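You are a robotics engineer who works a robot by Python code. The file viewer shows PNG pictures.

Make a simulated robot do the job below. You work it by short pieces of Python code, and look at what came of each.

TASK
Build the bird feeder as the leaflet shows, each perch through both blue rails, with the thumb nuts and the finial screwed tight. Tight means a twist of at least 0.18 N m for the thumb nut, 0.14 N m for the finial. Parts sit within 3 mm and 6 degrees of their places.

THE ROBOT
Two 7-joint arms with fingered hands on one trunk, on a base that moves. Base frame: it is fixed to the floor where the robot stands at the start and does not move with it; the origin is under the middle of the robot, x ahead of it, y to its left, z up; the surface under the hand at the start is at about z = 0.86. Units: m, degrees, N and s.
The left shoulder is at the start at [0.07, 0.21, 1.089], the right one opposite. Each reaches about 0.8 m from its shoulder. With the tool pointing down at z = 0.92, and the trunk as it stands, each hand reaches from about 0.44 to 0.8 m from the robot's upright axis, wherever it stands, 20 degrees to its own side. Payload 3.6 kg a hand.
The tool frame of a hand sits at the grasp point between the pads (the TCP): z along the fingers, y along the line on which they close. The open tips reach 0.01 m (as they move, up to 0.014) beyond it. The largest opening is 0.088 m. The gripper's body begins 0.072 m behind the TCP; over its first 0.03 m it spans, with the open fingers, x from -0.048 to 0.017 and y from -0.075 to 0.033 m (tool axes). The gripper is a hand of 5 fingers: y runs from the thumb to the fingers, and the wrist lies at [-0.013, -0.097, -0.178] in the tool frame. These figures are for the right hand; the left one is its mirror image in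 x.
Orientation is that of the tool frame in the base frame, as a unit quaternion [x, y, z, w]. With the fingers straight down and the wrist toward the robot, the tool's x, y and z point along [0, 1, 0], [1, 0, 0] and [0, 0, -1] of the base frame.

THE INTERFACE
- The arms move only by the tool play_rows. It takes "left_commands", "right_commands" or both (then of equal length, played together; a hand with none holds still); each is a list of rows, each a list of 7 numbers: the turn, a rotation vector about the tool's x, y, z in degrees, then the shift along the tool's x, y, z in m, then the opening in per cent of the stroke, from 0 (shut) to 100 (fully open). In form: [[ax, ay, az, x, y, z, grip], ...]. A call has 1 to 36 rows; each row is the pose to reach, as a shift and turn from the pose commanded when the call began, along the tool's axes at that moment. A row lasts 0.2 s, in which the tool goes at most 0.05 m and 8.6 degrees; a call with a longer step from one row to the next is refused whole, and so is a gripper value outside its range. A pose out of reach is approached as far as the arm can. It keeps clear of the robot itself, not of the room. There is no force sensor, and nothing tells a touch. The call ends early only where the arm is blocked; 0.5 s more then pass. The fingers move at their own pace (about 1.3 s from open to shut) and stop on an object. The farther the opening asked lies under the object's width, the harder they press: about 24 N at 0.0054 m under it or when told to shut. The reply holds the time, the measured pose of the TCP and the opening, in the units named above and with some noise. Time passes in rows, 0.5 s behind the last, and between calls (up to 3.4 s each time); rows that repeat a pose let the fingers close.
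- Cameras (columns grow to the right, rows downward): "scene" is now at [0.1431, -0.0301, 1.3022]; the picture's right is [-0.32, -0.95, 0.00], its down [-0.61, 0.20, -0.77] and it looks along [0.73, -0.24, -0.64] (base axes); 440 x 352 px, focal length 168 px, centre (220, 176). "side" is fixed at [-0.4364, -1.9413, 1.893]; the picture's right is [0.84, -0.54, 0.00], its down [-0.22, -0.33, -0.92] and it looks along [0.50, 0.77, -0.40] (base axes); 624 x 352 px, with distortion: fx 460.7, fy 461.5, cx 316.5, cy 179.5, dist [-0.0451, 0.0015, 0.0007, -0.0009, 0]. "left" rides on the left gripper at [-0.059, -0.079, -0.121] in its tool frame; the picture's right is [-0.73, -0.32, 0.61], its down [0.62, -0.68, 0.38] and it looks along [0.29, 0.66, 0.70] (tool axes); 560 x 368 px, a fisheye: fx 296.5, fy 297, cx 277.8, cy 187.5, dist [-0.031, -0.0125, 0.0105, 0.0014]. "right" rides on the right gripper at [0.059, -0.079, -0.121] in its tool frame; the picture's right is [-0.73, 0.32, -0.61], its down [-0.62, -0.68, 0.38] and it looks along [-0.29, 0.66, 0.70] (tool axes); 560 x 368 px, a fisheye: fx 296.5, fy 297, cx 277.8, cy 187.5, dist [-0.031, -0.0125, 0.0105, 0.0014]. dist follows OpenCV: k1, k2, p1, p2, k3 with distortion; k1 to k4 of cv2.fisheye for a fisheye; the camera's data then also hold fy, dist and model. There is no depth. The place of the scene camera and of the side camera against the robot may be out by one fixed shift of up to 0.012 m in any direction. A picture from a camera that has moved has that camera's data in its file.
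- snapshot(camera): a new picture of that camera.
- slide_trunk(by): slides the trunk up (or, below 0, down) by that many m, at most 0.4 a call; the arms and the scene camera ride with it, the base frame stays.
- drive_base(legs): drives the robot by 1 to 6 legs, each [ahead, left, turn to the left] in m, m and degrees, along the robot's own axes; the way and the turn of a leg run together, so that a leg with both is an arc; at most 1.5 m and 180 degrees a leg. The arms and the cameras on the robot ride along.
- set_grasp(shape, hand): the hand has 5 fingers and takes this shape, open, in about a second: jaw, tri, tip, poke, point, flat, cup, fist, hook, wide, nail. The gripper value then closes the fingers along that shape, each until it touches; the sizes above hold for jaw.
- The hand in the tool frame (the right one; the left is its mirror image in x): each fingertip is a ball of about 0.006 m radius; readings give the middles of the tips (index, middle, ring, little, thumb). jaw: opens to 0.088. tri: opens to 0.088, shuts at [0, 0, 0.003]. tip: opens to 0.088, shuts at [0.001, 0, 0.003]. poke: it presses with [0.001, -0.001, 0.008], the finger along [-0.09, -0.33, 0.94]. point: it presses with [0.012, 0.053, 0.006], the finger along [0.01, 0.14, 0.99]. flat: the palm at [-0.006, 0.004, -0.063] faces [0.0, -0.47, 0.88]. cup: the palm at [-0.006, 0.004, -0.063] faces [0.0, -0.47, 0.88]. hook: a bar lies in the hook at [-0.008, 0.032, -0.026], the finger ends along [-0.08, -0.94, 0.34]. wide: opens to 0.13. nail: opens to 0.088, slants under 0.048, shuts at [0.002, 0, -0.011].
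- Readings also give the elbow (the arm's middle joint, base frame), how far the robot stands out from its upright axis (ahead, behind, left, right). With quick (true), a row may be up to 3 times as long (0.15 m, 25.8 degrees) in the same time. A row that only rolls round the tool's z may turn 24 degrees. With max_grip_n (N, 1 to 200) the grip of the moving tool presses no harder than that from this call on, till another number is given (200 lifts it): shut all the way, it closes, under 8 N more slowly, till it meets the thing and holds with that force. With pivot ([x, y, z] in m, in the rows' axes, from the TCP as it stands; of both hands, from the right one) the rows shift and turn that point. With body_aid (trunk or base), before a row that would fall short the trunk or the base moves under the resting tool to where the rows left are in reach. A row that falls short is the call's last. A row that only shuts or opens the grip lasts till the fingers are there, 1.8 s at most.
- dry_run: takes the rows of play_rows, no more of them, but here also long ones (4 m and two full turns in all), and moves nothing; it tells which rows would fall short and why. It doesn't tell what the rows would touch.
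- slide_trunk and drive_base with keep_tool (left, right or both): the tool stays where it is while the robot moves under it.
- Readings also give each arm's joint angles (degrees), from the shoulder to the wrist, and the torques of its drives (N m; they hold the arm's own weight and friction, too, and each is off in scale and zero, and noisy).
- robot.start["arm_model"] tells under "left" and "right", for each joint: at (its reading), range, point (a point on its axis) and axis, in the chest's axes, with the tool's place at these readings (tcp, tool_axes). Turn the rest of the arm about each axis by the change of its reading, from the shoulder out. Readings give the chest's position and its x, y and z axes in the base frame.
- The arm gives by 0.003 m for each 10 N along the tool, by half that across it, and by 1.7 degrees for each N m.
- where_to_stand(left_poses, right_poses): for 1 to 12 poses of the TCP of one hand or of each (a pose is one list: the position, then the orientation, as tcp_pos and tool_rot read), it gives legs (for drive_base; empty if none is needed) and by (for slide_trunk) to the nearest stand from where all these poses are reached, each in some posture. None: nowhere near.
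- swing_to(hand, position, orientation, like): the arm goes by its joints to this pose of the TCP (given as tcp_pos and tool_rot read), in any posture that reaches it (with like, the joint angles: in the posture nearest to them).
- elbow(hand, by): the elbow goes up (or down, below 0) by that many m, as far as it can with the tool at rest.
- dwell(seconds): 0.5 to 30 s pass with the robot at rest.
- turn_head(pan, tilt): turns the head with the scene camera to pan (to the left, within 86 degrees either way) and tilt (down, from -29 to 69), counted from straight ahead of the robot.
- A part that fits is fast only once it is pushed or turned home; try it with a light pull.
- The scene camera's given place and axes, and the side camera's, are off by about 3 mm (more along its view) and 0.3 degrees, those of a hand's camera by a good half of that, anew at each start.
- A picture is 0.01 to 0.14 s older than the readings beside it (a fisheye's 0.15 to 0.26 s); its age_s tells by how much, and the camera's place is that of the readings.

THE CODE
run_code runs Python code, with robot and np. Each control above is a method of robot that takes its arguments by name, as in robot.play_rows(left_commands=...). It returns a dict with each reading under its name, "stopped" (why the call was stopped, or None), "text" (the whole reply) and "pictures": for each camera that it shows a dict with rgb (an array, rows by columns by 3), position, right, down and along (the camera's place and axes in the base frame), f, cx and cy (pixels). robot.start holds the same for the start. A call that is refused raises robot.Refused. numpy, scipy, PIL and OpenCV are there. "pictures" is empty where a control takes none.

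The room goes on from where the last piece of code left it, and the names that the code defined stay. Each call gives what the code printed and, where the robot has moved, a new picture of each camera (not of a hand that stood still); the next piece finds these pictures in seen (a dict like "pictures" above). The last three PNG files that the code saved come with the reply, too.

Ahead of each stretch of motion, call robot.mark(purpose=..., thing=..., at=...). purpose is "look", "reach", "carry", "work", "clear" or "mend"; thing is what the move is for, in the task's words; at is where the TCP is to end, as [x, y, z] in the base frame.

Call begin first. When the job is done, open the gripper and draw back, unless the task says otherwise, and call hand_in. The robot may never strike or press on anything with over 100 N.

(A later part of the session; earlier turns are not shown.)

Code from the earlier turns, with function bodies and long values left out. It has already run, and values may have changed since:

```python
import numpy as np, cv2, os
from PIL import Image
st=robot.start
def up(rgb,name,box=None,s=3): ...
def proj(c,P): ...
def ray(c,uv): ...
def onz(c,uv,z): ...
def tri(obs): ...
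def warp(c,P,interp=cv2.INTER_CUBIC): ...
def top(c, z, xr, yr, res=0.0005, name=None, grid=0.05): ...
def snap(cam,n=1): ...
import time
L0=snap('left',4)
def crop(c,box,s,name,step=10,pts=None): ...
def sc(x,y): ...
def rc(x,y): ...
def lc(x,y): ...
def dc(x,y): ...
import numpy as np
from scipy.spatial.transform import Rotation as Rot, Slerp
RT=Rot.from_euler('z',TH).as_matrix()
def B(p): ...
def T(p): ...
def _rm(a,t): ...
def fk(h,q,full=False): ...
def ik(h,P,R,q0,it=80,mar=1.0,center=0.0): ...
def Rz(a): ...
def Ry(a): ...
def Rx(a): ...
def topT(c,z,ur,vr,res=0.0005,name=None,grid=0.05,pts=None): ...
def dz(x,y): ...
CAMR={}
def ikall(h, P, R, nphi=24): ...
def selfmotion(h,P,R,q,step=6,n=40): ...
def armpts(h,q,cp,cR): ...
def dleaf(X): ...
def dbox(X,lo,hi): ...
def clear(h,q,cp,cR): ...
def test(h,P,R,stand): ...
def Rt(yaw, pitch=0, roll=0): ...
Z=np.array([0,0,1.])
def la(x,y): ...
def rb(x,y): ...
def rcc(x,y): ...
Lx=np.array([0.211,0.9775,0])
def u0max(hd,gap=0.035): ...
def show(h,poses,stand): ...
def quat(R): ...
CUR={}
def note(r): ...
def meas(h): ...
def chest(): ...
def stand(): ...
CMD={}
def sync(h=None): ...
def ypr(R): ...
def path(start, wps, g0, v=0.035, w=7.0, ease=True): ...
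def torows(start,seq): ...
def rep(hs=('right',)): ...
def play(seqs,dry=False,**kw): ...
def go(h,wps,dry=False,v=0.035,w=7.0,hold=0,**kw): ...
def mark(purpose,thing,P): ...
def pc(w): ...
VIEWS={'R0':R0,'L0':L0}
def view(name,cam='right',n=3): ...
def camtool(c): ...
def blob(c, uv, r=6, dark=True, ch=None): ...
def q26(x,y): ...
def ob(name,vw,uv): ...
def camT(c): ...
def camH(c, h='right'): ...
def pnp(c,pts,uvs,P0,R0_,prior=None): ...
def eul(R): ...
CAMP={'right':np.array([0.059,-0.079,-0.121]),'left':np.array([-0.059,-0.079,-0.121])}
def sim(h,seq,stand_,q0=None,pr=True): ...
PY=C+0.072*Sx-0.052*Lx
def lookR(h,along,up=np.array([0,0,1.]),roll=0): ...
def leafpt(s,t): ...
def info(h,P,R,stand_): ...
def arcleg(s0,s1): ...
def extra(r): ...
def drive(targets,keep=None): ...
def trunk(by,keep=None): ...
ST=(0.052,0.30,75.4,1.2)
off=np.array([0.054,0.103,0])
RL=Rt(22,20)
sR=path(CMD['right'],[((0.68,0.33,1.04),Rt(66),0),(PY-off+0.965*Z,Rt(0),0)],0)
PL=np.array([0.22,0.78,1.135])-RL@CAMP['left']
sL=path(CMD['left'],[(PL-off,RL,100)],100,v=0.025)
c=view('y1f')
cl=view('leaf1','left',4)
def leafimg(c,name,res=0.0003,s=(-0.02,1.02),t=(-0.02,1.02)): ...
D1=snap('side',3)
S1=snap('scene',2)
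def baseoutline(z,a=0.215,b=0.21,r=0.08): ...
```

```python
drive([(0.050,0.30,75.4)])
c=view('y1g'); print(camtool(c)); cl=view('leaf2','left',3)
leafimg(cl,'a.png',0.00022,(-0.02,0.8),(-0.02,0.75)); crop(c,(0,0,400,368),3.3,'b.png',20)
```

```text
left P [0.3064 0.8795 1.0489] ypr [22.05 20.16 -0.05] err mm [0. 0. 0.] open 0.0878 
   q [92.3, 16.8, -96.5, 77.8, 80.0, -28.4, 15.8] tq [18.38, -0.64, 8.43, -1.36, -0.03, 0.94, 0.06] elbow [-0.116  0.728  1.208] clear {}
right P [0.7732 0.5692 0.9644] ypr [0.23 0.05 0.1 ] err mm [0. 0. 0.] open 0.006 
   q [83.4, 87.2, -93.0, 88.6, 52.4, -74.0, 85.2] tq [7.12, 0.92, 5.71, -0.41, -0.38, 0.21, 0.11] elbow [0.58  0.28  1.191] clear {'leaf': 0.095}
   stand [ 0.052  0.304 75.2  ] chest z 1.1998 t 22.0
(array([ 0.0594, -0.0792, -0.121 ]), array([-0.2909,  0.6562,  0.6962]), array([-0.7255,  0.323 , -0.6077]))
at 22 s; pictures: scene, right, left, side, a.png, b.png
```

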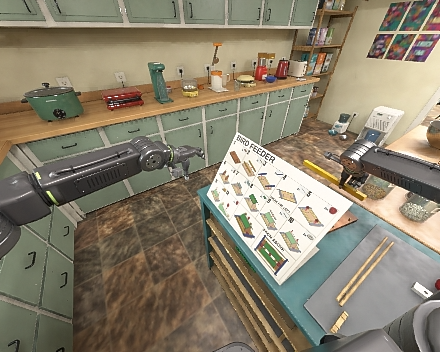

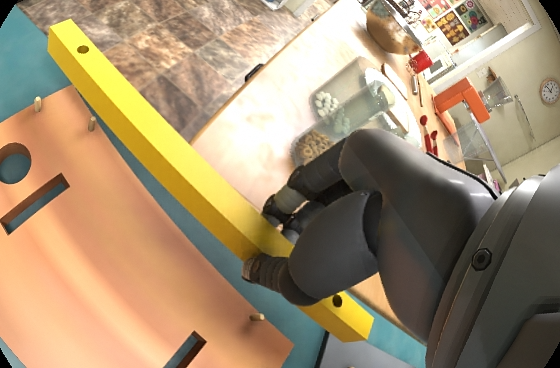

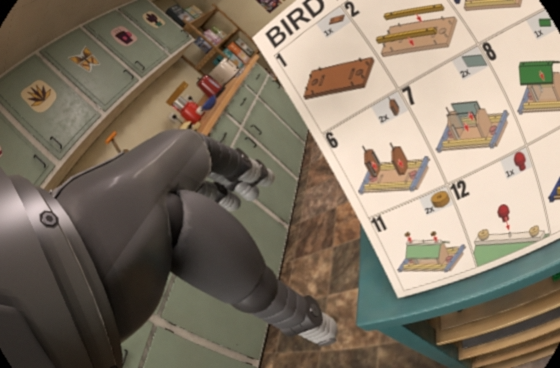

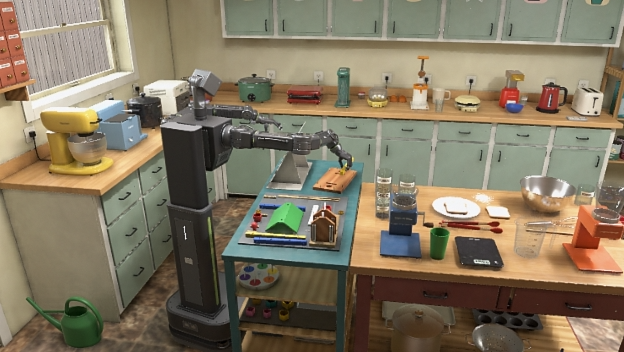

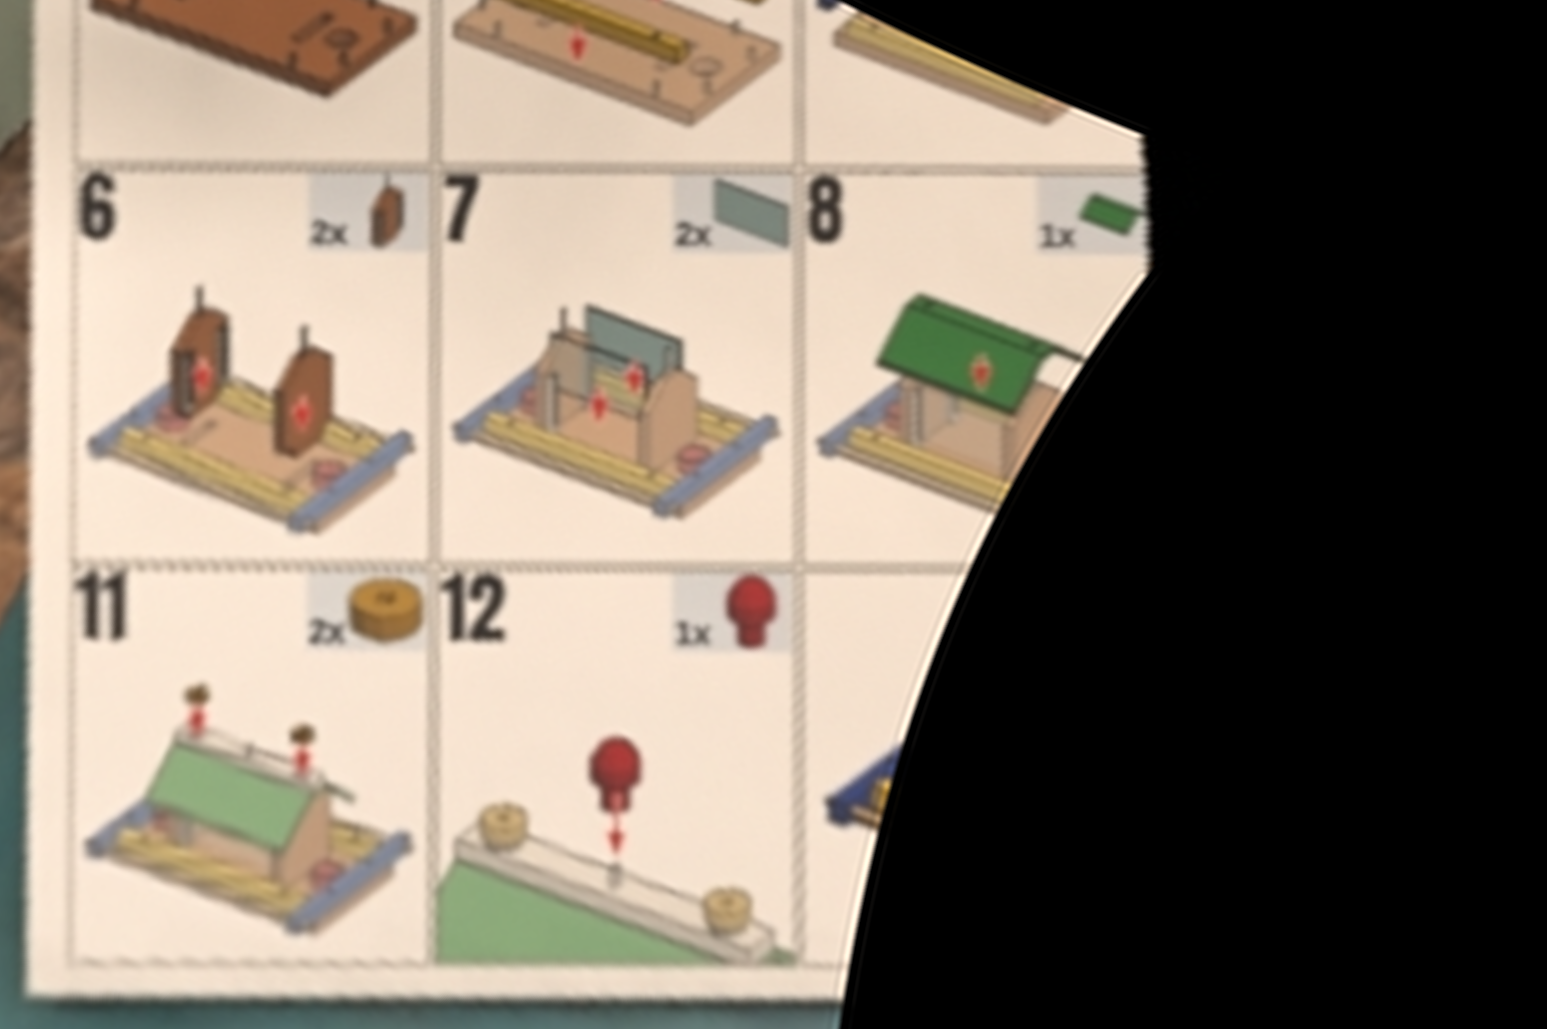

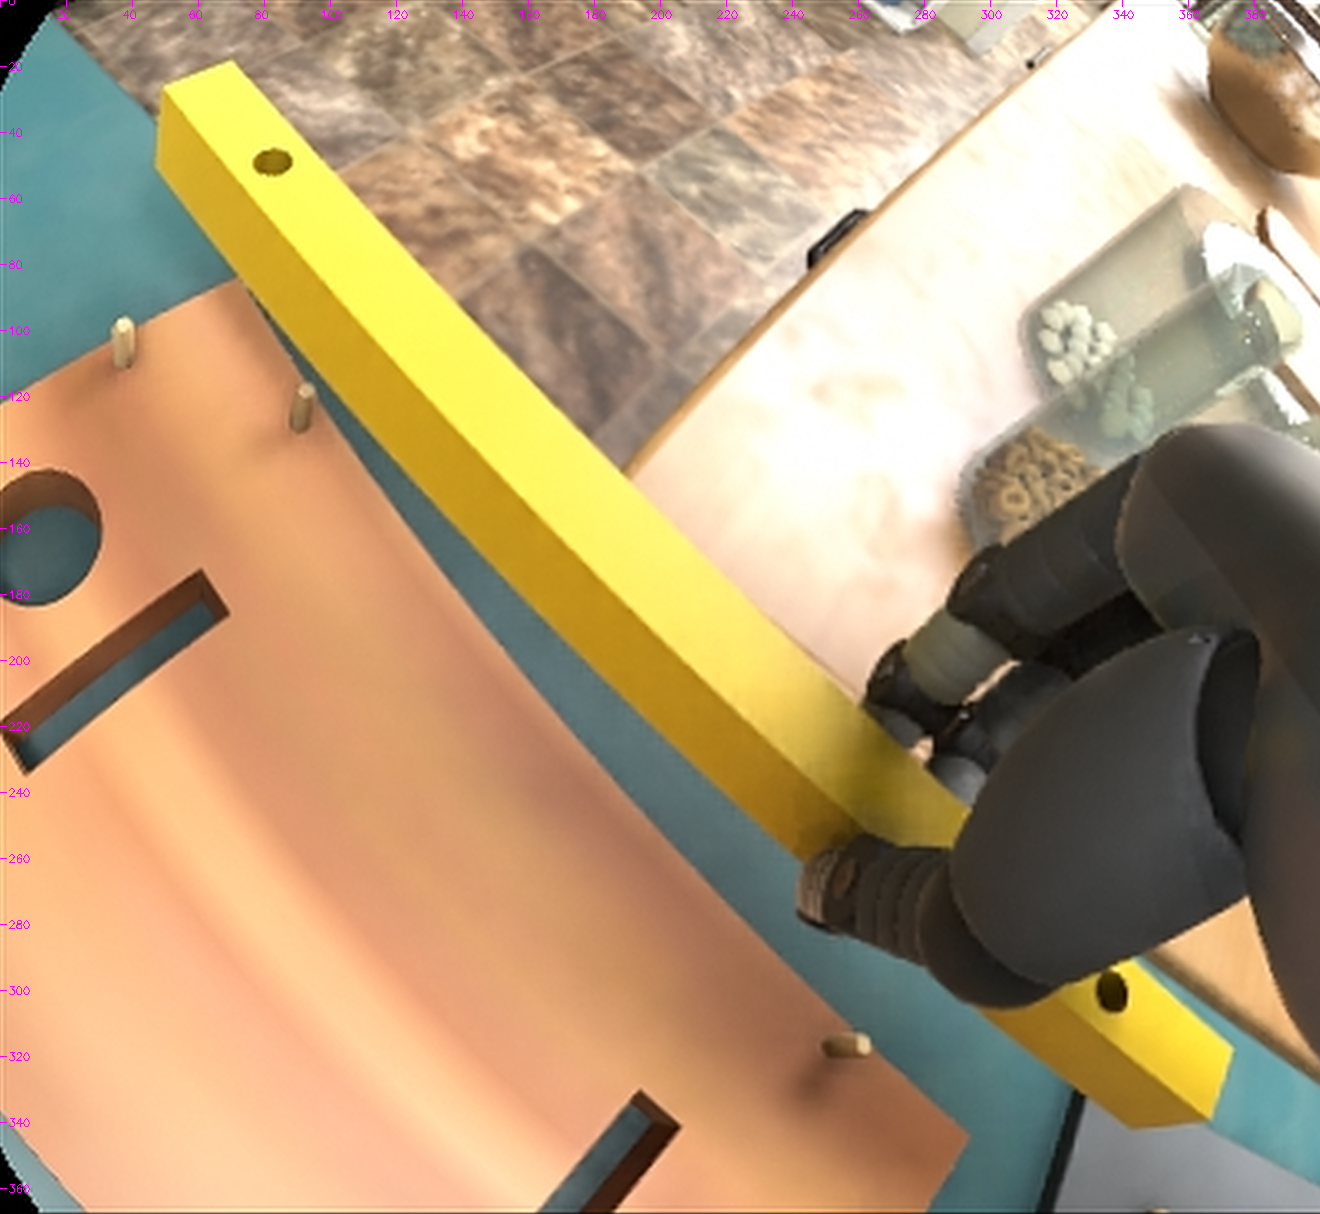

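```python
lib5=r'''
EX,EY,EZ=np.eye(3)
class G:
    def __init__(s,cam): s.cam=cam; s.X=[]; s.T=[]; s.V=[]; s.occ=[]; s.tag=[]; s.cur=''
    def add(s,X,Tn,V):
        X=np.atleast_2d(X); s.X.append(X); s.T.append(np.broadcast_to(Tn,X.shape)); s.V.append(np.broadcast_to(V,len(X))); s.tag+= [s.cur]*len(X)
    def line(s,a,b,n,normals=None):
        a=np.array(a,float);b=np.array(b,float); t=((np.arange(n)+0.75)/(n+0.5))[:,None]; X=a+(b-a)*t
        V=np.ones(n,bool)
        if normals is not None:
            d=s.cam-X; d/=np.linalg.norm(d,axis=1,keepdims=True); f=np.array([d@np.array(k,float) for k in normals]); V=(f>0.08).any(0)
        s.add(X,(b-a)/np.linalg.norm(b-a),V)
    def box(s,lo,hi,n=(20,4,4),occ=True,bottom=True):
        lo=np.array(lo,float);hi=np.array(hi,float); E=np.eye(3)
        for i in range(3):
            j,k=(i+1)%3,(i+2)%3
            for sj in(-1,1):
                for sk in(-1,1):
                    a=lo.copy(); a[j]=hi[j] if sj>0 else lo[j]; a[k]=hi[k] if sk>0 else lo[k]; b=a.copy(); b[i]=hi[i]
                    if n[i]==0 or (not bottom and i!=2 and a[2]==lo[2]): continue
                    s.line(a,b,n[i],[sj*E[j],sk*E[k]])
        if occ: s.occ.append((lo,hi))
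    def circle(s,c,r,ax=EZ,n=16,face=1,outer=False):
        c=np.array(c,float); ax=np.array(ax,float); e1=np.cross(ax,EX if abs(ax[0])<0.9 else EY); e1/=np.linalg.norm(e1); e2=np.cross(ax,e1)
        t=(np.arange(n)*2*np.pi/n)[:,None]; rad=np.cos(t)*e1+np.sin(t)*e2; X=c+r*rad; d=s.cam-X; d/=np.linalg.norm(d,axis=1,keepdims=True)
        V=(d@ax)*face>0.1
        if outer: V=V|((d*rad).sum(1)>0.15)
        s.add(X,np.cross(ax,rad),V)
    def sil(s,a,b,r,n=4,r2=None):
        a=np.array(a,float);b=np.array(b,float); ax=(b-a)/np.linalg.norm(b-a); d=s.cam-a; d-=ax*(d@ax); D=np.linalg.norm(d); d/=D; w=np.cross(ax,d)
        r2=r if r2 is None else r2
        for sg in(-1,1):
            k=min(r/D,0.99); o=d*k+sg*w*np.sqrt(1-k*k); s.line(a+o*r,b+o*r2,n)
    def sphere(s,c,r,n=24):
        c=np.array(c,float); d=s.cam-c; D=np.linalg.norm(d); d=d/D; s.circle(c+d*r*r/D,r*np.sqrt(1-(r/D)**2),d,n)
    def rect(s,lo,hi,z,n=(2,8)):
        P=[(lo[0],lo[1],z),(hi[0],lo[1],z),(hi[0],hi[1],z),(lo[0],hi[1],z)]
        for i in range(4): s.line(P[i],P[(i+1)%4],n[i%2],[EZ])
    def out(s): return np.concatenate(s.X),np.concatenate(s.T),np.concatenate(s.V)
def hitbox(cam,X,lo,hi,sh=0.0006):
    lo=lo+sh;hi=hi-sh; d=X-cam; d=np.where(abs(d)<1e-9,1e-9,d); t0=(lo-cam)/d; t1=(hi-cam)/d
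    tn=np.minimum(t0,t1).max(1); tf=np.maximum(t0,t1).min(1); return (tn<tf)&(tn<1)&(tf>0)
MOUNT={'right':np.zeros(6),'left':np.zeros(6),'scene':np.zeros(6),'side':np.zeros(6)}
def adj(c,m):
    # m: shift and turn in the camera's own axes
    M=np.c_[c['right'],c['down'],c['along']]; c2=dict(c); c2['position']=c['position']+M@m[:3]
    M=M@Rot.from_rotvec(m[3:]).as_matrix(); c2['right'],c2['down'],c2['along']=M.T; return c2
def CW(v):
    c=VIEWS[v] if isinstance(v,str) else v
    return adj(camT(c),MOUNT[c.get('hand','scene')]+c.get('dv',np.zeros(6)))
def CH(v):
    c=VIEWS[v] if isinstance(v,str) else v
    return adj(camH(c,c['hand']),MOUNT[c['hand']])
def toolcam(v):
    # tool pose implied by the given camera pose
    c=camT(VIEWS[v] if isinstance(v,str) else v); h=c['hand']; M=np.c_[c['right'],c['down'],c['along']]; U,_,V=np.linalg.svd(M); R=U@V@CAMR[h].T
    return c['position']-R@CAMP[h],R
def handmask(c):
    if 'mask' in c: return c['mask']
    H,W=c['rgb'].shape[:2]; m=np.zeros((H,W),np.uint8)
    if c.get('hand') in('left','right'):
        h=c['hand']; fl=(lambda p:np.c_[555-np.array(p)[:,0],np.array(p)[:,1]]) if h=='left' else (lambda p:np.array(p))
        cv2.fillPoly(m,[fl([(338,140),(355,125),(390,126),(500,182),(560,165),(560,368),(420,368),(420,346),(390,325),(373,285),(330,300),(290,270),(315,215),(335,180)]).astype(np.int32)],1)
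        tp=proj(camH(c,h),c['tips']); tp=fl(tp)
        def ln(a,b,w): a,b=fl([a,b]); cv2.line(m,(int(a[0]),int(a[1])),(int(b[0]),int(b[1])),1,w)
        k=tp[0]*0.55+np.array([345,150])*0.45+[-8,-10]
        ln(tp[0],k,30); ln(k,(350,150),40)
        for t in tp[1:4]: ln(t,(345,185),30)
        k=np.array([tp[4][0]+50,tp[4][1]+8]); ln(tp[4],k,36); ln(k,(340,240),66)
        blk=(np.asarray(c['rgb']).max(2)<14).astype(np.uint8); yy,xx=np.mgrid[:H,:W]; blk[np.hypot(xx-278,yy-187)<285]=0
        m|=cv2.dilate(blk,np.ones((9,9),np.uint8))
    c['mask']=m; return m
def edgesearch(c,uv,nr,rng,thr=7):
    img=np.asarray(c['rgb'],np.float32); st_=0.25; ts=np.arange(-rng-1.5,rng+1.51,st_); tg=np.c_[-nr[:,1],nr[:,0]]
    pr=0
    for o in(-1,0,1):
        q=uv[:,None,:]+ts[None,:,None]*nr[:,None,:]+o*0.8*tg[:,None,:]
        pr=pr+cv2.remap(img,q[...,0].astype(np.float32),q[...,1].astype(np.float32),cv2.INTER_CUBIC,borderMode=cv2.BORDER_REPLICATE)/3
    g=np.linalg.norm(pr[:,6:]-pr[:,:-6],axis=2); tt=ts[3:-3]
    w=np.exp(-0.5*(tt/(rng*0.8))**2); pk=(g[:,1:-1]>=g[:,:-2])&(g[:,1:-1]>=g[:,2:])
    sc_=np.where(pk,np.sqrt(g[:,1:-1])*w[1:-1],0); i=sc_.argmax(1)+1; k=np.arange(len(uv))
    a,b,cc=g[k,i-1],g[k,i],g[k,i+1]; d=tt[i]+st_*0.5*(a-cc)/np.minimum(a-2*b+cc,-1e-6)
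    return d,(b>thr)&(sc_.max(1)>0),b
def evalm(model,par,pose,c):
    P,R=pose; g=G((c['position']-P)@R); model(g,par); X,Tn,V=g.out(); return X@R.T+P,Tn@R.T,V,g
def visible(model,par,pose,c,others=(),skip=()):
    X,Tn,V,g=evalm(model,par,pose,c); V=V.copy()
    for (m2,p2,po2) in [(model,par,pose)]+list(others):
        P,R=po2; cam=(c['position']-P)@R; g2=G(cam); m2(g2,p2)
        for lo,hi in g2.occ: V&=~hitbox(cam,(X-P)@R,lo,hi,0.0006 if m2 is model and po2 is pose else -0.001)
    uv=proj(c,X); t=proj(c,X+Tn*2e-4)-uv; ln=np.linalg.norm(t,axis=1); t/=np.maximum(ln,1e-9)[:,None]; H,W=c['rgb'].shape[:2]
    V&=(uv[:,0]>3)&(uv[:,0]<W-4)&(uv[:,1]>3)&(uv[:,1]<H-4)&((X-c['position'])@c['along']>0.01)
    m=handmask(c); V&=m[np.clip(uv[:,1],0,H-1).astype(int),np.clip(uv[:,0],0,W-1).astype(int)]==0
    for s in skip: V&=np.array([t_!=s for t_ in g.tag])
    return uv,np.c_[-t[:,1],t[:,0]],V
def mv(pose,x): return pose[0]+x[:3],Rot.from_rotvec(x[3:6]).as_matrix()@pose[1]
def solve(build,x0,sig,rngs=(5,3,2,1.5),pr=True,skip=()):
    # build(x) -> list of (model,par,pose,cam,others); sig: prior widths
    x0=np.array(x0,float); x=x0.copy(); sig=np.array(sig,float); fr=sig>0
    for rng in rngs:
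        M=[]
        for (mo,par,pose,c,oth) in build(x):
            uv,nr,V=visible(mo,par,pose,c,oth,skip); idx=np.where(V)[0]
            if len(idx)==0: M.append((idx,np.zeros((0,2)),np.zeros((0,2)))); continue
            d,ok,b=edgesearch(c,uv[idx],nr[idx],rng); idx=idx[ok]; M.append((idx,uv[idx]+nr[idx]*d[ok,None],nr[idx]))
        def res(y,split=False):
            xx=x0.copy(); xx[fr]+=y*sig[fr]; out=[]
            for (mo,par,pose,c,oth),(idx,q,nr) in zip(build(xx),M):
                X=evalm(mo,par,pose,c)[0][idx]; out.append(((proj(c,X)-q)*nr).sum(1))
            return out if split else np.concatenate(out)
        y=(x-x0)[fr]/sig[fr]
        for it in range(3):
            e=res(y); J=np.array([(res(y+1e-3*k)-e)/1e-3 for k in np.eye(len(y))]).T
            for it2 in range(6):
                dy=np.zeros(len(y)) if it2==0 else dy
                ee=e+J@dy; sc_=max(0.35,rng*0.25); w=1/(1+(ee/sc_)**2)/0.6**2
                A=J.T@(J*w[:,None])+np.eye(len(y)); dy=-np.linalg.solve(A,J.T@(w*e)+y)
            y=y+dy
            if abs(dy).max()<0.01: break
        x=x0.copy(); x[fr]+=y*sig[fr]
    sd=np.zeros(len(x)); sd[fr]=np.sqrt(np.diag(np.linalg.inv(A)))*sig[fr]
    if pr: print('   fit n/med px:',[(len(e),round(float(np.median(abs(e))),2)) for e in res(y,True) if len(e)])
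    return x,sd
def overlay(items,name,box=None,s=3,step=20):
    c=items[0][3]; U=[]
    for mo,par,pose,c_,oth in items:
        uv,nr,V=visible(mo,par,pose,c_,oth); U.append(uv[V])
    U=np.concatenate(U); H,W=c['rgb'].shape[:2]
    if box is None: box=(max(0,int(U[:,0].min()-15)),max(0,int(U[:,1].min()-15)),min(W,int(U[:,0].max()+15)),min(H,int(U[:,1].max()+15)))
    im=crop(c,box,s,None,step)
    for p in U: cv2.circle(im,(int(round((p[0]-box[0])*s*8)),int(round((p[1]-box[1])*s*8))),9,(0,255,255),-1,cv2.LINE_AA,3)
    if name: Image.fromarray(im).save(name)
    return im
def m_board(g,p):
    a,b=p['a'],p['b']; g.cur='edge'; g.box([-a,-b,-p['t']],[a,b,0],(40,24,2))
    for sx in(-1,1):
        g.cur='slot'; g.rect((sx*p['sx']-p['sw'],-p['sl']),(sx*p['sx']+p['sw'],p['sl']),0,(3,10))
        g.cur='hole'; g.circle((sx*p['hx'],0,0),p['hr'],n=24)
        for sy in(-1,1):
            for x,y,tg in[(p['yx'],p['yy'],'ypin'),(p['bx'],p['by'],'bpin')]:
                g.cur=tg; g.sil((sx*x,sy*y,0.001),(sx*x,sy*y,p['ph']-0.002),p['pr'],3)
                g.cur=tg; g.circle((sx*x,sy*y,p['ph']),p['pr2'],n=6)
PB=dict(a=0.15,b=0.08,t=0.016,sx=0.08,sw=0.0052,sl=0.029,hx=0.111,hr=0.0155,yx=0.1,yy=0.072,bx=0.142,by=0.04,ph=0.012,pr=0.003,pr2=0.0025)
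def m_yel(g,p):
    g.box([-p['a'],-p['b'],0],[p['a'],p['b'],p['h']],(40,4,4))
    for sx in(-1,1): g.circle((sx*p['hx'],0,p['h']),p['hr'],n=16)
PYL=dict(a=0.134,b=0.008,h=0.018,hx=0.1,hr=0.0033)
FL=np.diag([1.,-1,-1])
'''
exec(lib5); open('/workdir/lib5.py','w').write(lib5)
for nm,h in [('R0','right'),('L0','left')]:
    VIEWS[nm]['hand']=h; VIEWS[nm]['tips']=np.array(st[h+'_fingertips']); VIEWS[nm]['tcp']=(T(st[h+'_tcp_pos']),RT.T@Rot.from_quat(st[h+'_tool_rot']).as_matrix())
# rail in hand, view y1g
a,b,h=0.134,0.008,0.018
pts=[(0.1,0,h),(a,-b,h),(a,b,h),(a,b,0),(-a,b,h),(-a,b,0),(-a,-b,h),(-0.1,0,h)]
P,R,e=pnp(CH('y1g'),pts,np.array([(272,162),(233,60),(163,88),(156,163),(1213,1119),(1132,1129),(1235,1050),(1111,991)])/3.3,np.array([0.05,0.008,0.012]),Rz(12)@FL)
print(P,eul(R@FL),e.round(1).tolist()); YH=(P,R)
BO=(np.array([0.7145,0.632,0.8745]),Rz(77.8))
def inw(v,poseH):
    P,R=toolcam(v); return P+R@poseH[0],R@poseH[1]
overlay([(m_board,PB,BO,CW('y1g'),[(m_yel,PYL,inw('y1g',YH))]),(m_yel,PYL,YH,CH('y1g'),[])],'a.png',(0,0,400,368),3)
overlay([(m_board,PB,BO,CW('y1f'),[(m_yel,PYL,inw('y1f',YH))])],'b.png',(0,0,300,368),3)
```

```text
[0.05017039 0.00458273 0.01359294] [ 8.80119259 -3.70059058 -0.25553897] [[0.9, 0.8], [-0.6, 0.3], [-0.3, -0.3], [-0.0, -1.0], [-0.8, 0.8], [2.0, 0.1], [-0.3, -0.1], [-0.7, -0.6]]
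at 22 s; pictures: a.png, b.png
```

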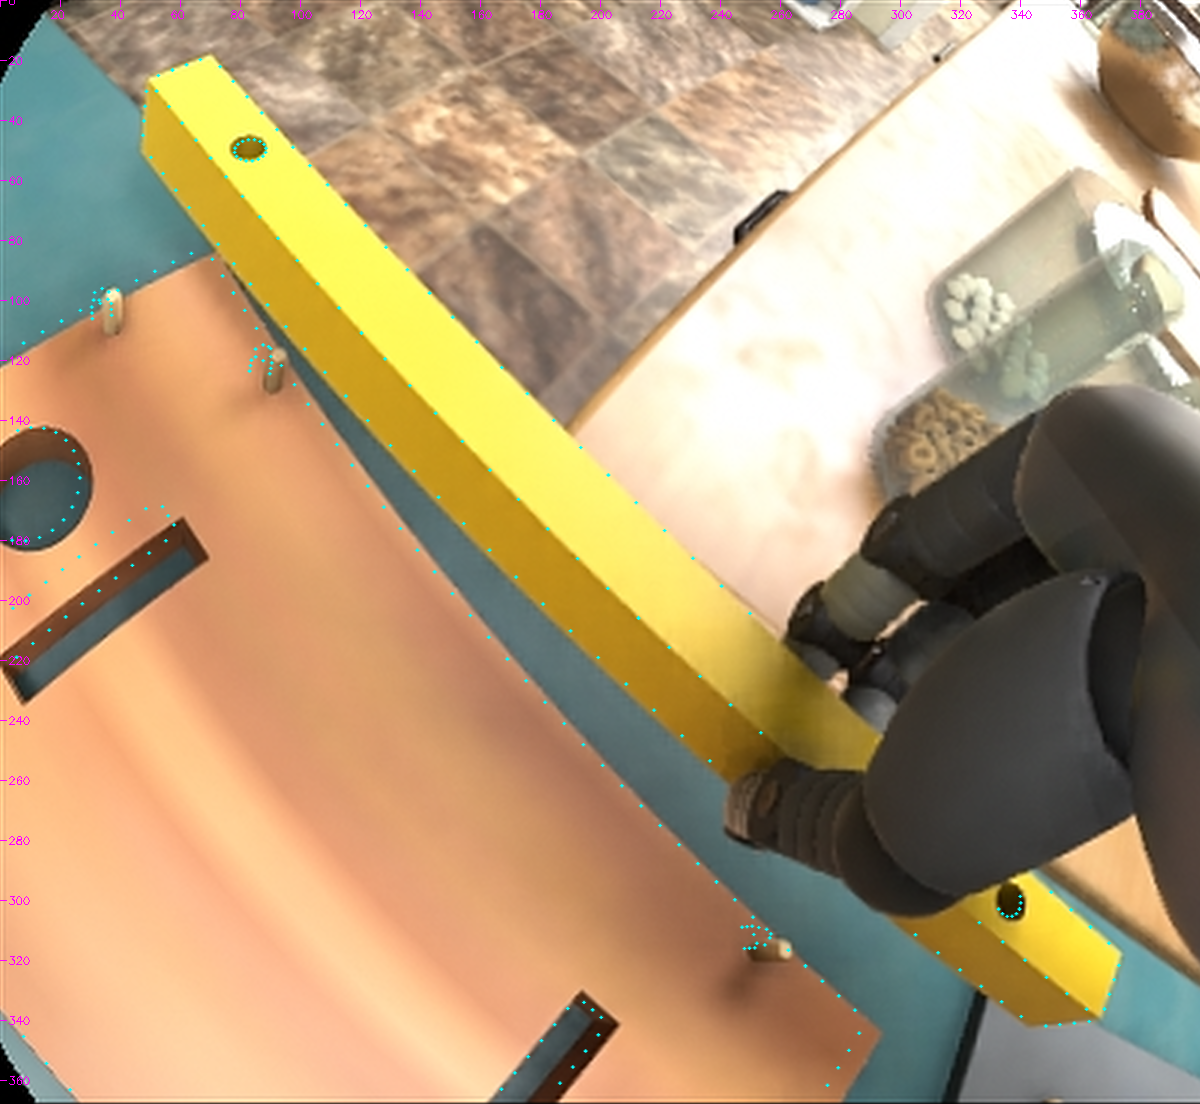

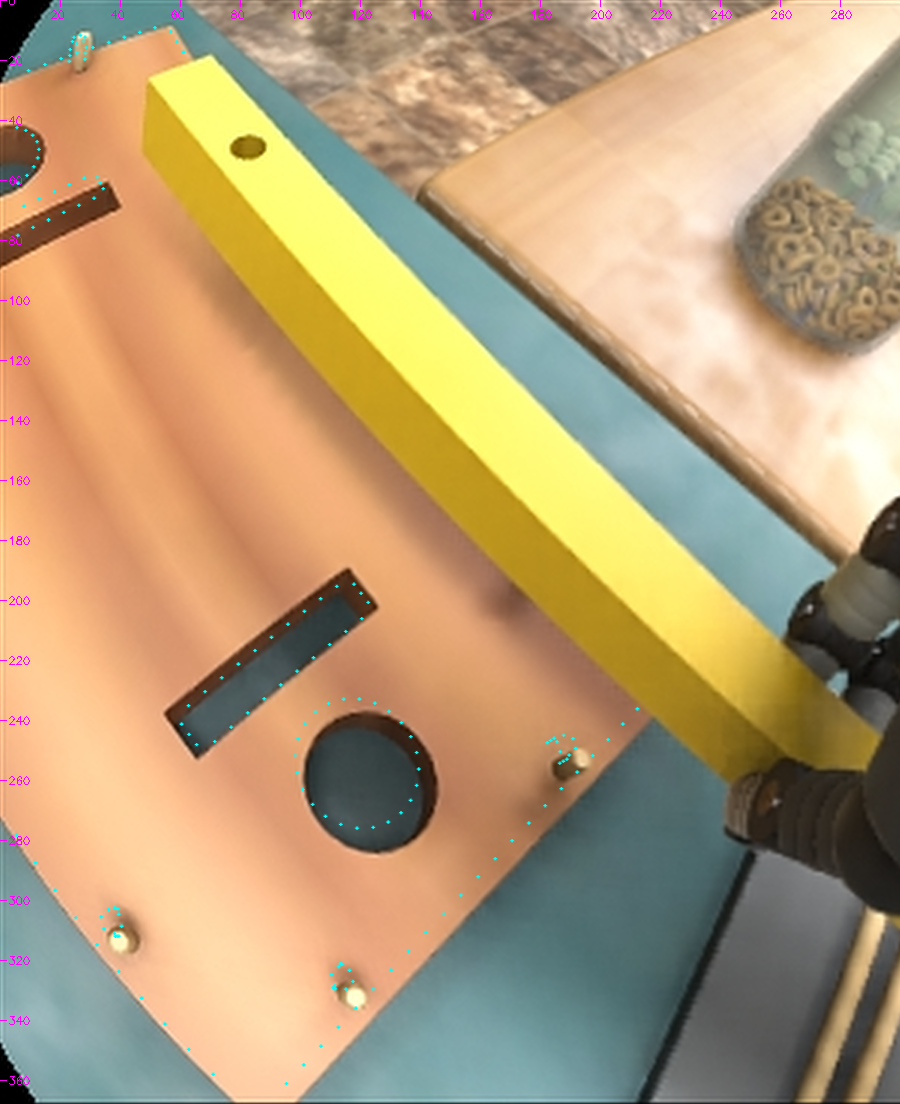

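```python
PB.update(sx=0.0755,sw=0.0055,sl=0.03,hx=0.113,hr=0.0165)
BO=(np.array([0.7145,0.632,0.8745])-0.0025*Lx,Rz(77.8))
keys=['a','b','t','sx','sw','sl','hx','hr','yx','yy','bx','by','ph','pr']
vs=['R0','y1a','y1b','y1c','y1d','y1e','y1f','y1g']
def build(x):
    par=dict(PB); par.update({k:PB[k]+x[12+i] for i,k in enumerate(keys)}); pose=mv(BO,x[:6]); out=[]
    for i,v in enumerate(vs):
        c=adj(camT(VIEWS[v]),x[6:12]+x[12+len(keys)+6*i:18+len(keys)+6*i])
        out.append((m_board,par,pose,c,[(m_yel,PYL,inw(v,YH))] if v in('y1e','y1f','y1g') else []))
    return out
for v in vs: handmask(VIEWS[v])
for svp,svr in [(0.0007,0.001),(0.0001,0.0002)]:
    sig=[.005,.005,.003,0,0,.02]+[.002]*3+[.003]*3+[.002]*len(keys)+([svp]*3+[svr]*3)*len(vs)
    sig[12]=1e-5
    t=time.time(); x,sd=solve(build,np.zeros(len(sig)),sig,(4,3,2,1.5)); print(time.time()-t)
    print('pose',mv(BO,x)[0].round(4),eul(mv(BO,x)[1]).round(2),(sd[:6]*1000).round(2))
    print('mount',(x[6:12]*1000).round(2),(sd[6:12]*1000).round(2))
    print({k:round((PB[k]+x[12+i])*1000,2) for i,k in enumerate(keys)})
    print((x[12+len(keys):].reshape(-1,6)*1000).round(2))
    if svp>0.0005: x1=x
it=build(x1); overlay([it[-1]],'a.png',(0,60,320,368),3); overlay([it[-2]],'b.png',(0,0,240,368),3)
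```

```text
fit n/med px: [(232, 0.13), (198, 0.13), (285, 0.13), (286, 0.12), (241, 0.12), (220, 0.13), (167, 0.14), (145, 0.11)]
45.777129888534546
pose [0.7132 0.6278 0.8758] [77.39  0.    0.  ] [0.75 0.52 1.69 0.   0.   2.09]
mount [-0.71 -0.19  0.24 -2.49 -0.34  0.24] [1.08 0.88 1.23 1.35 1.   1.61]
{'a': np.float64(150.0), 'b': np.float64(79.94), 't': np.float64(17.28), 'sx': np.float64(75.1), 'sw': np.float64(6.59), 'sl': np.float64(30.59), 'hx': np.float64(112.07), 'hr': np.float64(16.52), 'yx': np.float64(100.71), 'yy': np.float64(71.12), 'bx': np.float64(142.82), 'by': np.float64(39.32), 'ph': np.float64(14.18), 'pr': np.float64(2.04)}
[[ 0.47 -0.41 -0.13  0.54  0.29  0.06]
 [-0.2  -0.31  0.56 -0.39 -1.03 -0.07]
 [ 1.11 -0.71 -0.94  0.24  0.88  0.25]
 [-0.37  1.07  0.23 -0.83  0.27  0.58]
 [-0.85  0.34  0.23 -0.26 -0.41  0.09]
 [ 0.06 -0.25 -0.08 -0.03  0.31  0.4 ]
 [ 0.43  0.1   0.06 -0.05  0.08 -0.4 ]
 [-0.75  0.15  0.11  0.5  -0.42 -0.88]]
   fit n/med px: [(232, 0.15), (198, 0.22), (286, 0.8), (286, 0.23), (242, 0.19), (220, 0.18), (166, 0.2), (145, 0.2)]
62.766831398010254
pose [0.7137 0.6278 0.8767] [77.23  0.    0.  ] [0.22 0.2  1.66 0.   0.   0.71]
mount [-0.34  0.11  0.27 -1.2  -0.39  4.21] [1.02 0.67 1.17 0.54 0.39 0.6 ]
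{'a': np.float64(150.0), 'b': np.float64(79.83), 't': np.float64(17.27), 'sx': np.float64(75.05), 'sw': np.float64(6.6), 'sl': np.float64(30.55), 'hx': np.float64(112.03), 'hr': np.float64(16.53), 'yx': np.float64(100.58), 'yy': np.float64(71.16), 'bx': np.float64(142.76), 'by': np.float64(39.43), 'ph': np.float64(14.02), 'pr': np.float64(2.22)}
[[ 0.02 -0.1  -0.05  0.23 -0.01  0.05]
 [-0.11 -0.05  0.03  0.02 -0.27 -0.05]
 [ 0.21 -0.23 -0.2   0.47  0.49  0.02]
 [-0.05  0.29  0.14 -0.53 -0.13  0.12]
 [-0.24  0.09  0.06 -0.21 -0.43 -0.06]
 [ 0.16 -0.04  0.01  0.04  0.32  0.07]
 [ 0.15  0.06  0.08 -0.06  0.16 -0.08]
 [-0.13 -0.02 -0.07  0.02 -0.14 -0.04]]
at 22 s; pictures: a.png, b.png
```

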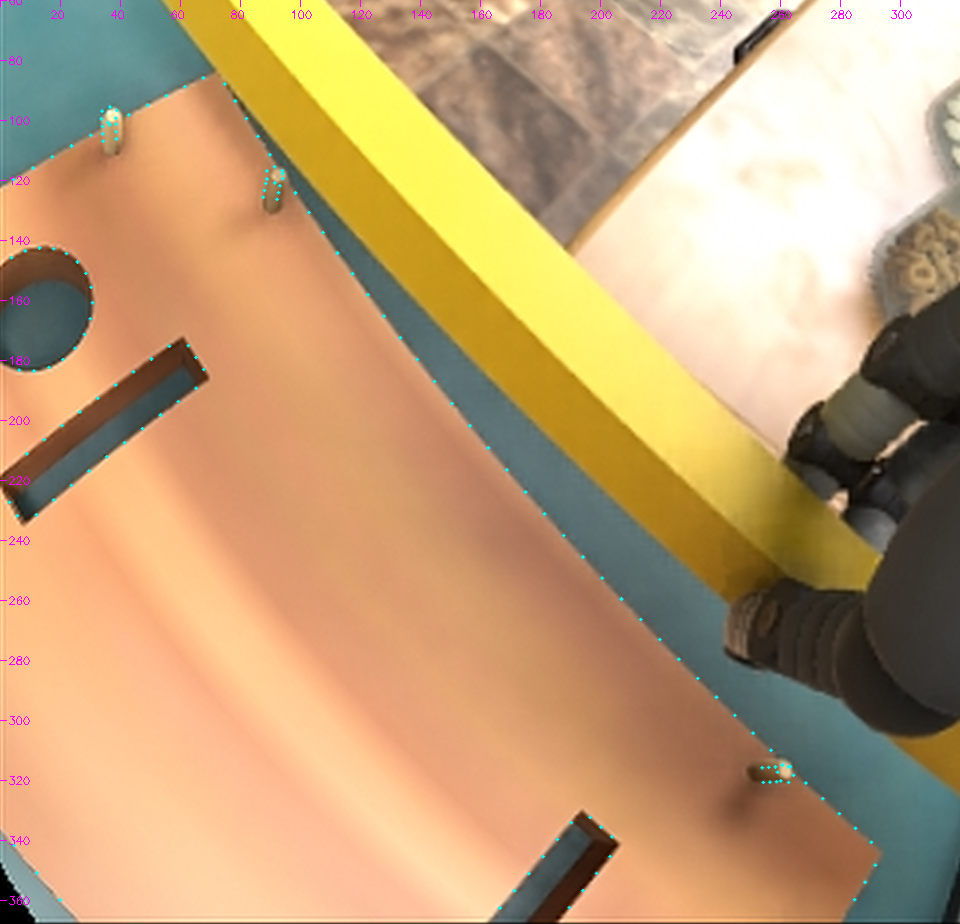

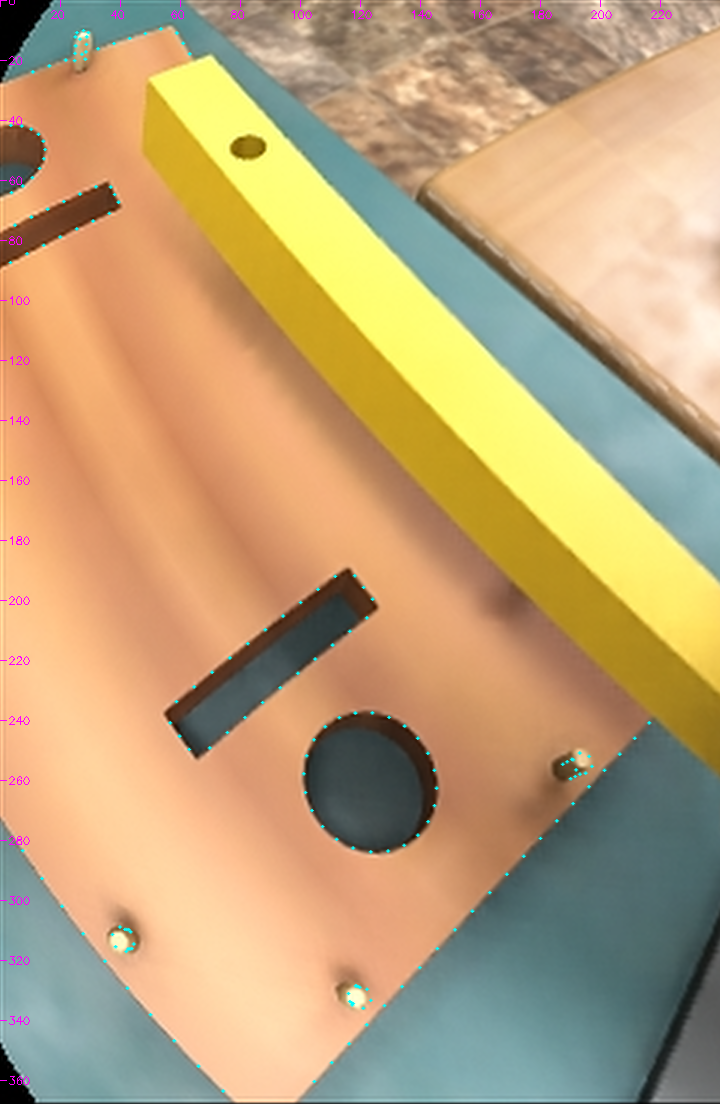

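```python
BO=mv(BO,x1); MOUNT['right']=x1[6:12].copy()
PB.update(a=0.15,b=0.08,t=0.0173,sx=0.075,sw=0.0066,sl=0.0306,hx=0.112,hr=0.0165,yx=0.1,yy=0.072,bx=0.142,by=0.04,ph=0.014,pr=0.003,pr2=0.002)
def fitshape(model,par,keys,items,sigk=0.002,sigp=(.004,.004,.004,.04,.04,.04),rngs=(4,3,2,1.5)):
    # items: (pose,cam,others), each with a free pose
    nk=len(keys)
    def build(x):
        p=dict(par); p.update({k:par[k]+x[i] for i,k in enumerate(keys)})
        return [(model,p,mv(po,x[nk+6*i:nk+6*i+6]),c,o) for i,(po,c,o) in enumerate(items)]
    x,sd=solve(build,np.zeros(nk+6*len(items)),[sigk]*nk+list(sigp)*len(items),rngs)
    b=build(x); print({k:(round(float(b[0][1][k])*1000,2),round(float(sd[i])*1000,2)) for i,k in enumerate(keys)})
    return b
Y1=(np.array([0.642,0.3007,0.8677]),Rz(-2.3))
b=fitshape(m_yel,PYL,['a','b','h','hr'],[(YH,CH('y1g'),[]),(Y1,CW('y1a'),[]),(Y1,CW('R0'),[])])
for it in b: print(it[2][0].round(4),eul(it[2][1]).round(2))
def fit1(model,par,pose,c,oth=(),sig=(.004,.004,.004,.04,.04,.04),rngs=(5,3,2,1.5),skip=(),pr=True):
    x,sd=solve(lambda x:[(model,par,mv(pose,x),cc,oth) for cc in (c if isinstance(c,list) else [c])],np.zeros(6),sig,rngs,pr,skip)
    if pr: print('   sd mm',(sd[:3]*1000).round(2),'deg',np.degrees(sd[3:]).round(2))
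    return mv(pose,x)
PYL=b[0][1]; YH=b[0][2]
bo=fit1(m_board,PB,BO,CW('y1g'),[(m_yel,PYL,inw('y1g',YH))],skip=('ypin','bpin')); print(bo[0],eul(bo[1]))
bo2=fit1(m_board,PB,BO,CW('y1f'),[(m_yel,PYL,inw('y1f',YH))],skip=('ypin','bpin')); print(bo2[0],eul(bo2[1]))
ims=[overlay([(m_board,PB,bo,CW('y1g'),[])],None,bx,10,0) for bx in [(22,88,52,118),(77,109,107,139),(241,302,271,332)]]+[overlay([(m_board,PB,bo2,CW('y1f'),[])],None,bx,10,0) for bx in [(175,240,205,270),(25,298,55,328),(103,316,133,346)]]
Image.fromarray(np.vstack([np.hstack(ims[:3]),np.hstack(ims[3:])])).save('a.png')
```

```text
fit n/med px: [(136, 0.07), (156, 0.07), (175, 0.21)]
{'a': (132.76, 0.19), 'b': (8.09, 0.06), 'h': (19.46, 0.35), 'hr': (3.53, 0.07)}
[0.0501 0.0035 0.0146] [   8.66   -3.42 -179.35]
[0.6416 0.2992 0.8685] [-2.38 -0.03  0.21]
[0.6404 0.2997 0.8675] [-2.04  0.36  0.85]
   fit n/med px: [(106, 0.07)]
   sd mm [0.13 0.13 0.21] deg [0.14 0.26 0.07]
[0.71338482 0.62738908 0.87663888] [77.25631258  0.01204748  0.12058223]
   fit n/med px: [(119, 0.09)]
   sd mm [0.12 0.07 0.18] deg [0.17 0.34 0.06]
[0.71314    0.62816466 0.87557048] [77.3978016  -0.1668693   0.10502236]
at 22 s; pictures: a.png
```

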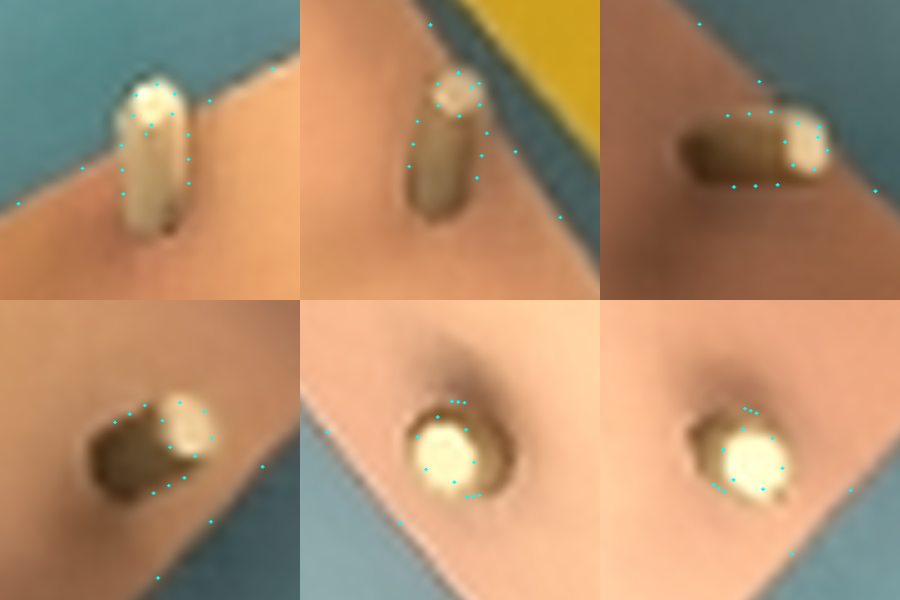

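```python
PYL.update(a=0.133,b=0.008,h=0.020,hr=0.0035)
lib6=r'''
def comp(A,Bp): return A[0]+A[1]@Bp[0],A[1]@Bp[1]
def inv(A): return -A[1].T@A[0],A[1].T
def retarget(h,cur,des,base=None):
    # command that moves a held thing from pose cur to pose des
    return comp(comp(des,inv(cur)),CMD[h] if base is None else base)
def relpr(bo,cur,pts=((0,0,0),),name=''):
    r=comp(inv(bo),cur); print(name,'rel mm',[((r[0]+r[1]@np.array(p))*1000).round(2).tolist() for p in pts],'ypr',eul(r[1]).round(2)); return r
def onb(bo,p,yaw=0): return comp(bo,(np.array(p,float),Rz(yaw)))
def level(bo): return bo[0],Rz(eul(bo[1])[0])
'''
exec(lib6); open('/workdir/lib6.py','w').write(lib6)
YH=fit1(m_yel,PYL,YH,CH('y1g')); cur=inw('y1g',YH)
relpr(bo,cur,[(.1,0,0),(-.1,0,0)])
tg=retarget('right',cur,onb(level(bo),(0,-0.072,0.020))); print(tg[0],ypr(tg[1]))
r=go('right',[(tg[0],tg[1],0)],v=0.02,hold=1)
c=view('y1h')
YH=fit1(m_yel,PYL,YH,CH('y1h')); cur=inw('y1h',YH); print(YH[0],eul(YH[1]@FL))
bo=fit1(m_board,PB,BO,CW('y1h'),[(m_yel,PYL,cur)],sig=(.002,.002,.002,.002,.002,.004),skip=('ypin','bpin')); print(bo[0],eul(bo[1]))
relpr(bo,cur,[(.1,0,0),(-.1,0,0)])
overlay([(m_board,PB,bo,CW('y1h'),[(m_yel,PYL,cur)]),(m_yel,PYL,YH,CH('y1h'),[])],'a.png',(0,0,400,368),2.6);
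```

```text
fit n/med px: [(136, 0.07)]
   sd mm [0.32 0.11 0.12] deg [0.25 0.18 0.12]
 rel mm [[105.97, -55.43, 66.82], [-93.12, -70.62, 78.29]] ypr [ 4.36  3.29 -0.21]
[0.77643096 0.56060789 0.90904812] [-4.15840593  0.45389649  3.37113348]
right P [0.7744 0.5608 0.9099] ypr [-4.05  0.54  3.12] err mm [-2.   0.2  0.9] open 0.0055 
   q [76.7, 86.4, -96.3, 87.5, 49.5, -66.2, 97.1] tq [7.33, 2.42, 5.87, -0.29, -0.47, 0.1, 0.11] elbow [0.577 0.284 1.188] clear {'leaf': 0.089}
   stand [ 0.052  0.304 75.2  ] chest z 1.198 t 24.4
   fit n/med px: [(134, 0.08)]
   sd mm [0.33 0.1  0.12] deg [0.25 0.18 0.12]
[0.05150184 0.00164426 0.01559153] [ 6.89627684 -3.62991331 -0.47364848]
   fit n/med px: [(35, 0.08)]
   sd mm [0.14 0.13 0.18] deg [0.09 0.11 0.09]
[0.71368326 0.62961607 0.87508289] [77.288708    0.01853515  0.00137084]
 rel mm [[100.05, -64.34, 19.29], [-99.85, -70.81, 20.69]] ypr [ 1.85  0.4  -0.57]
at 24 s; pictures: scene, right, side, a.png
```

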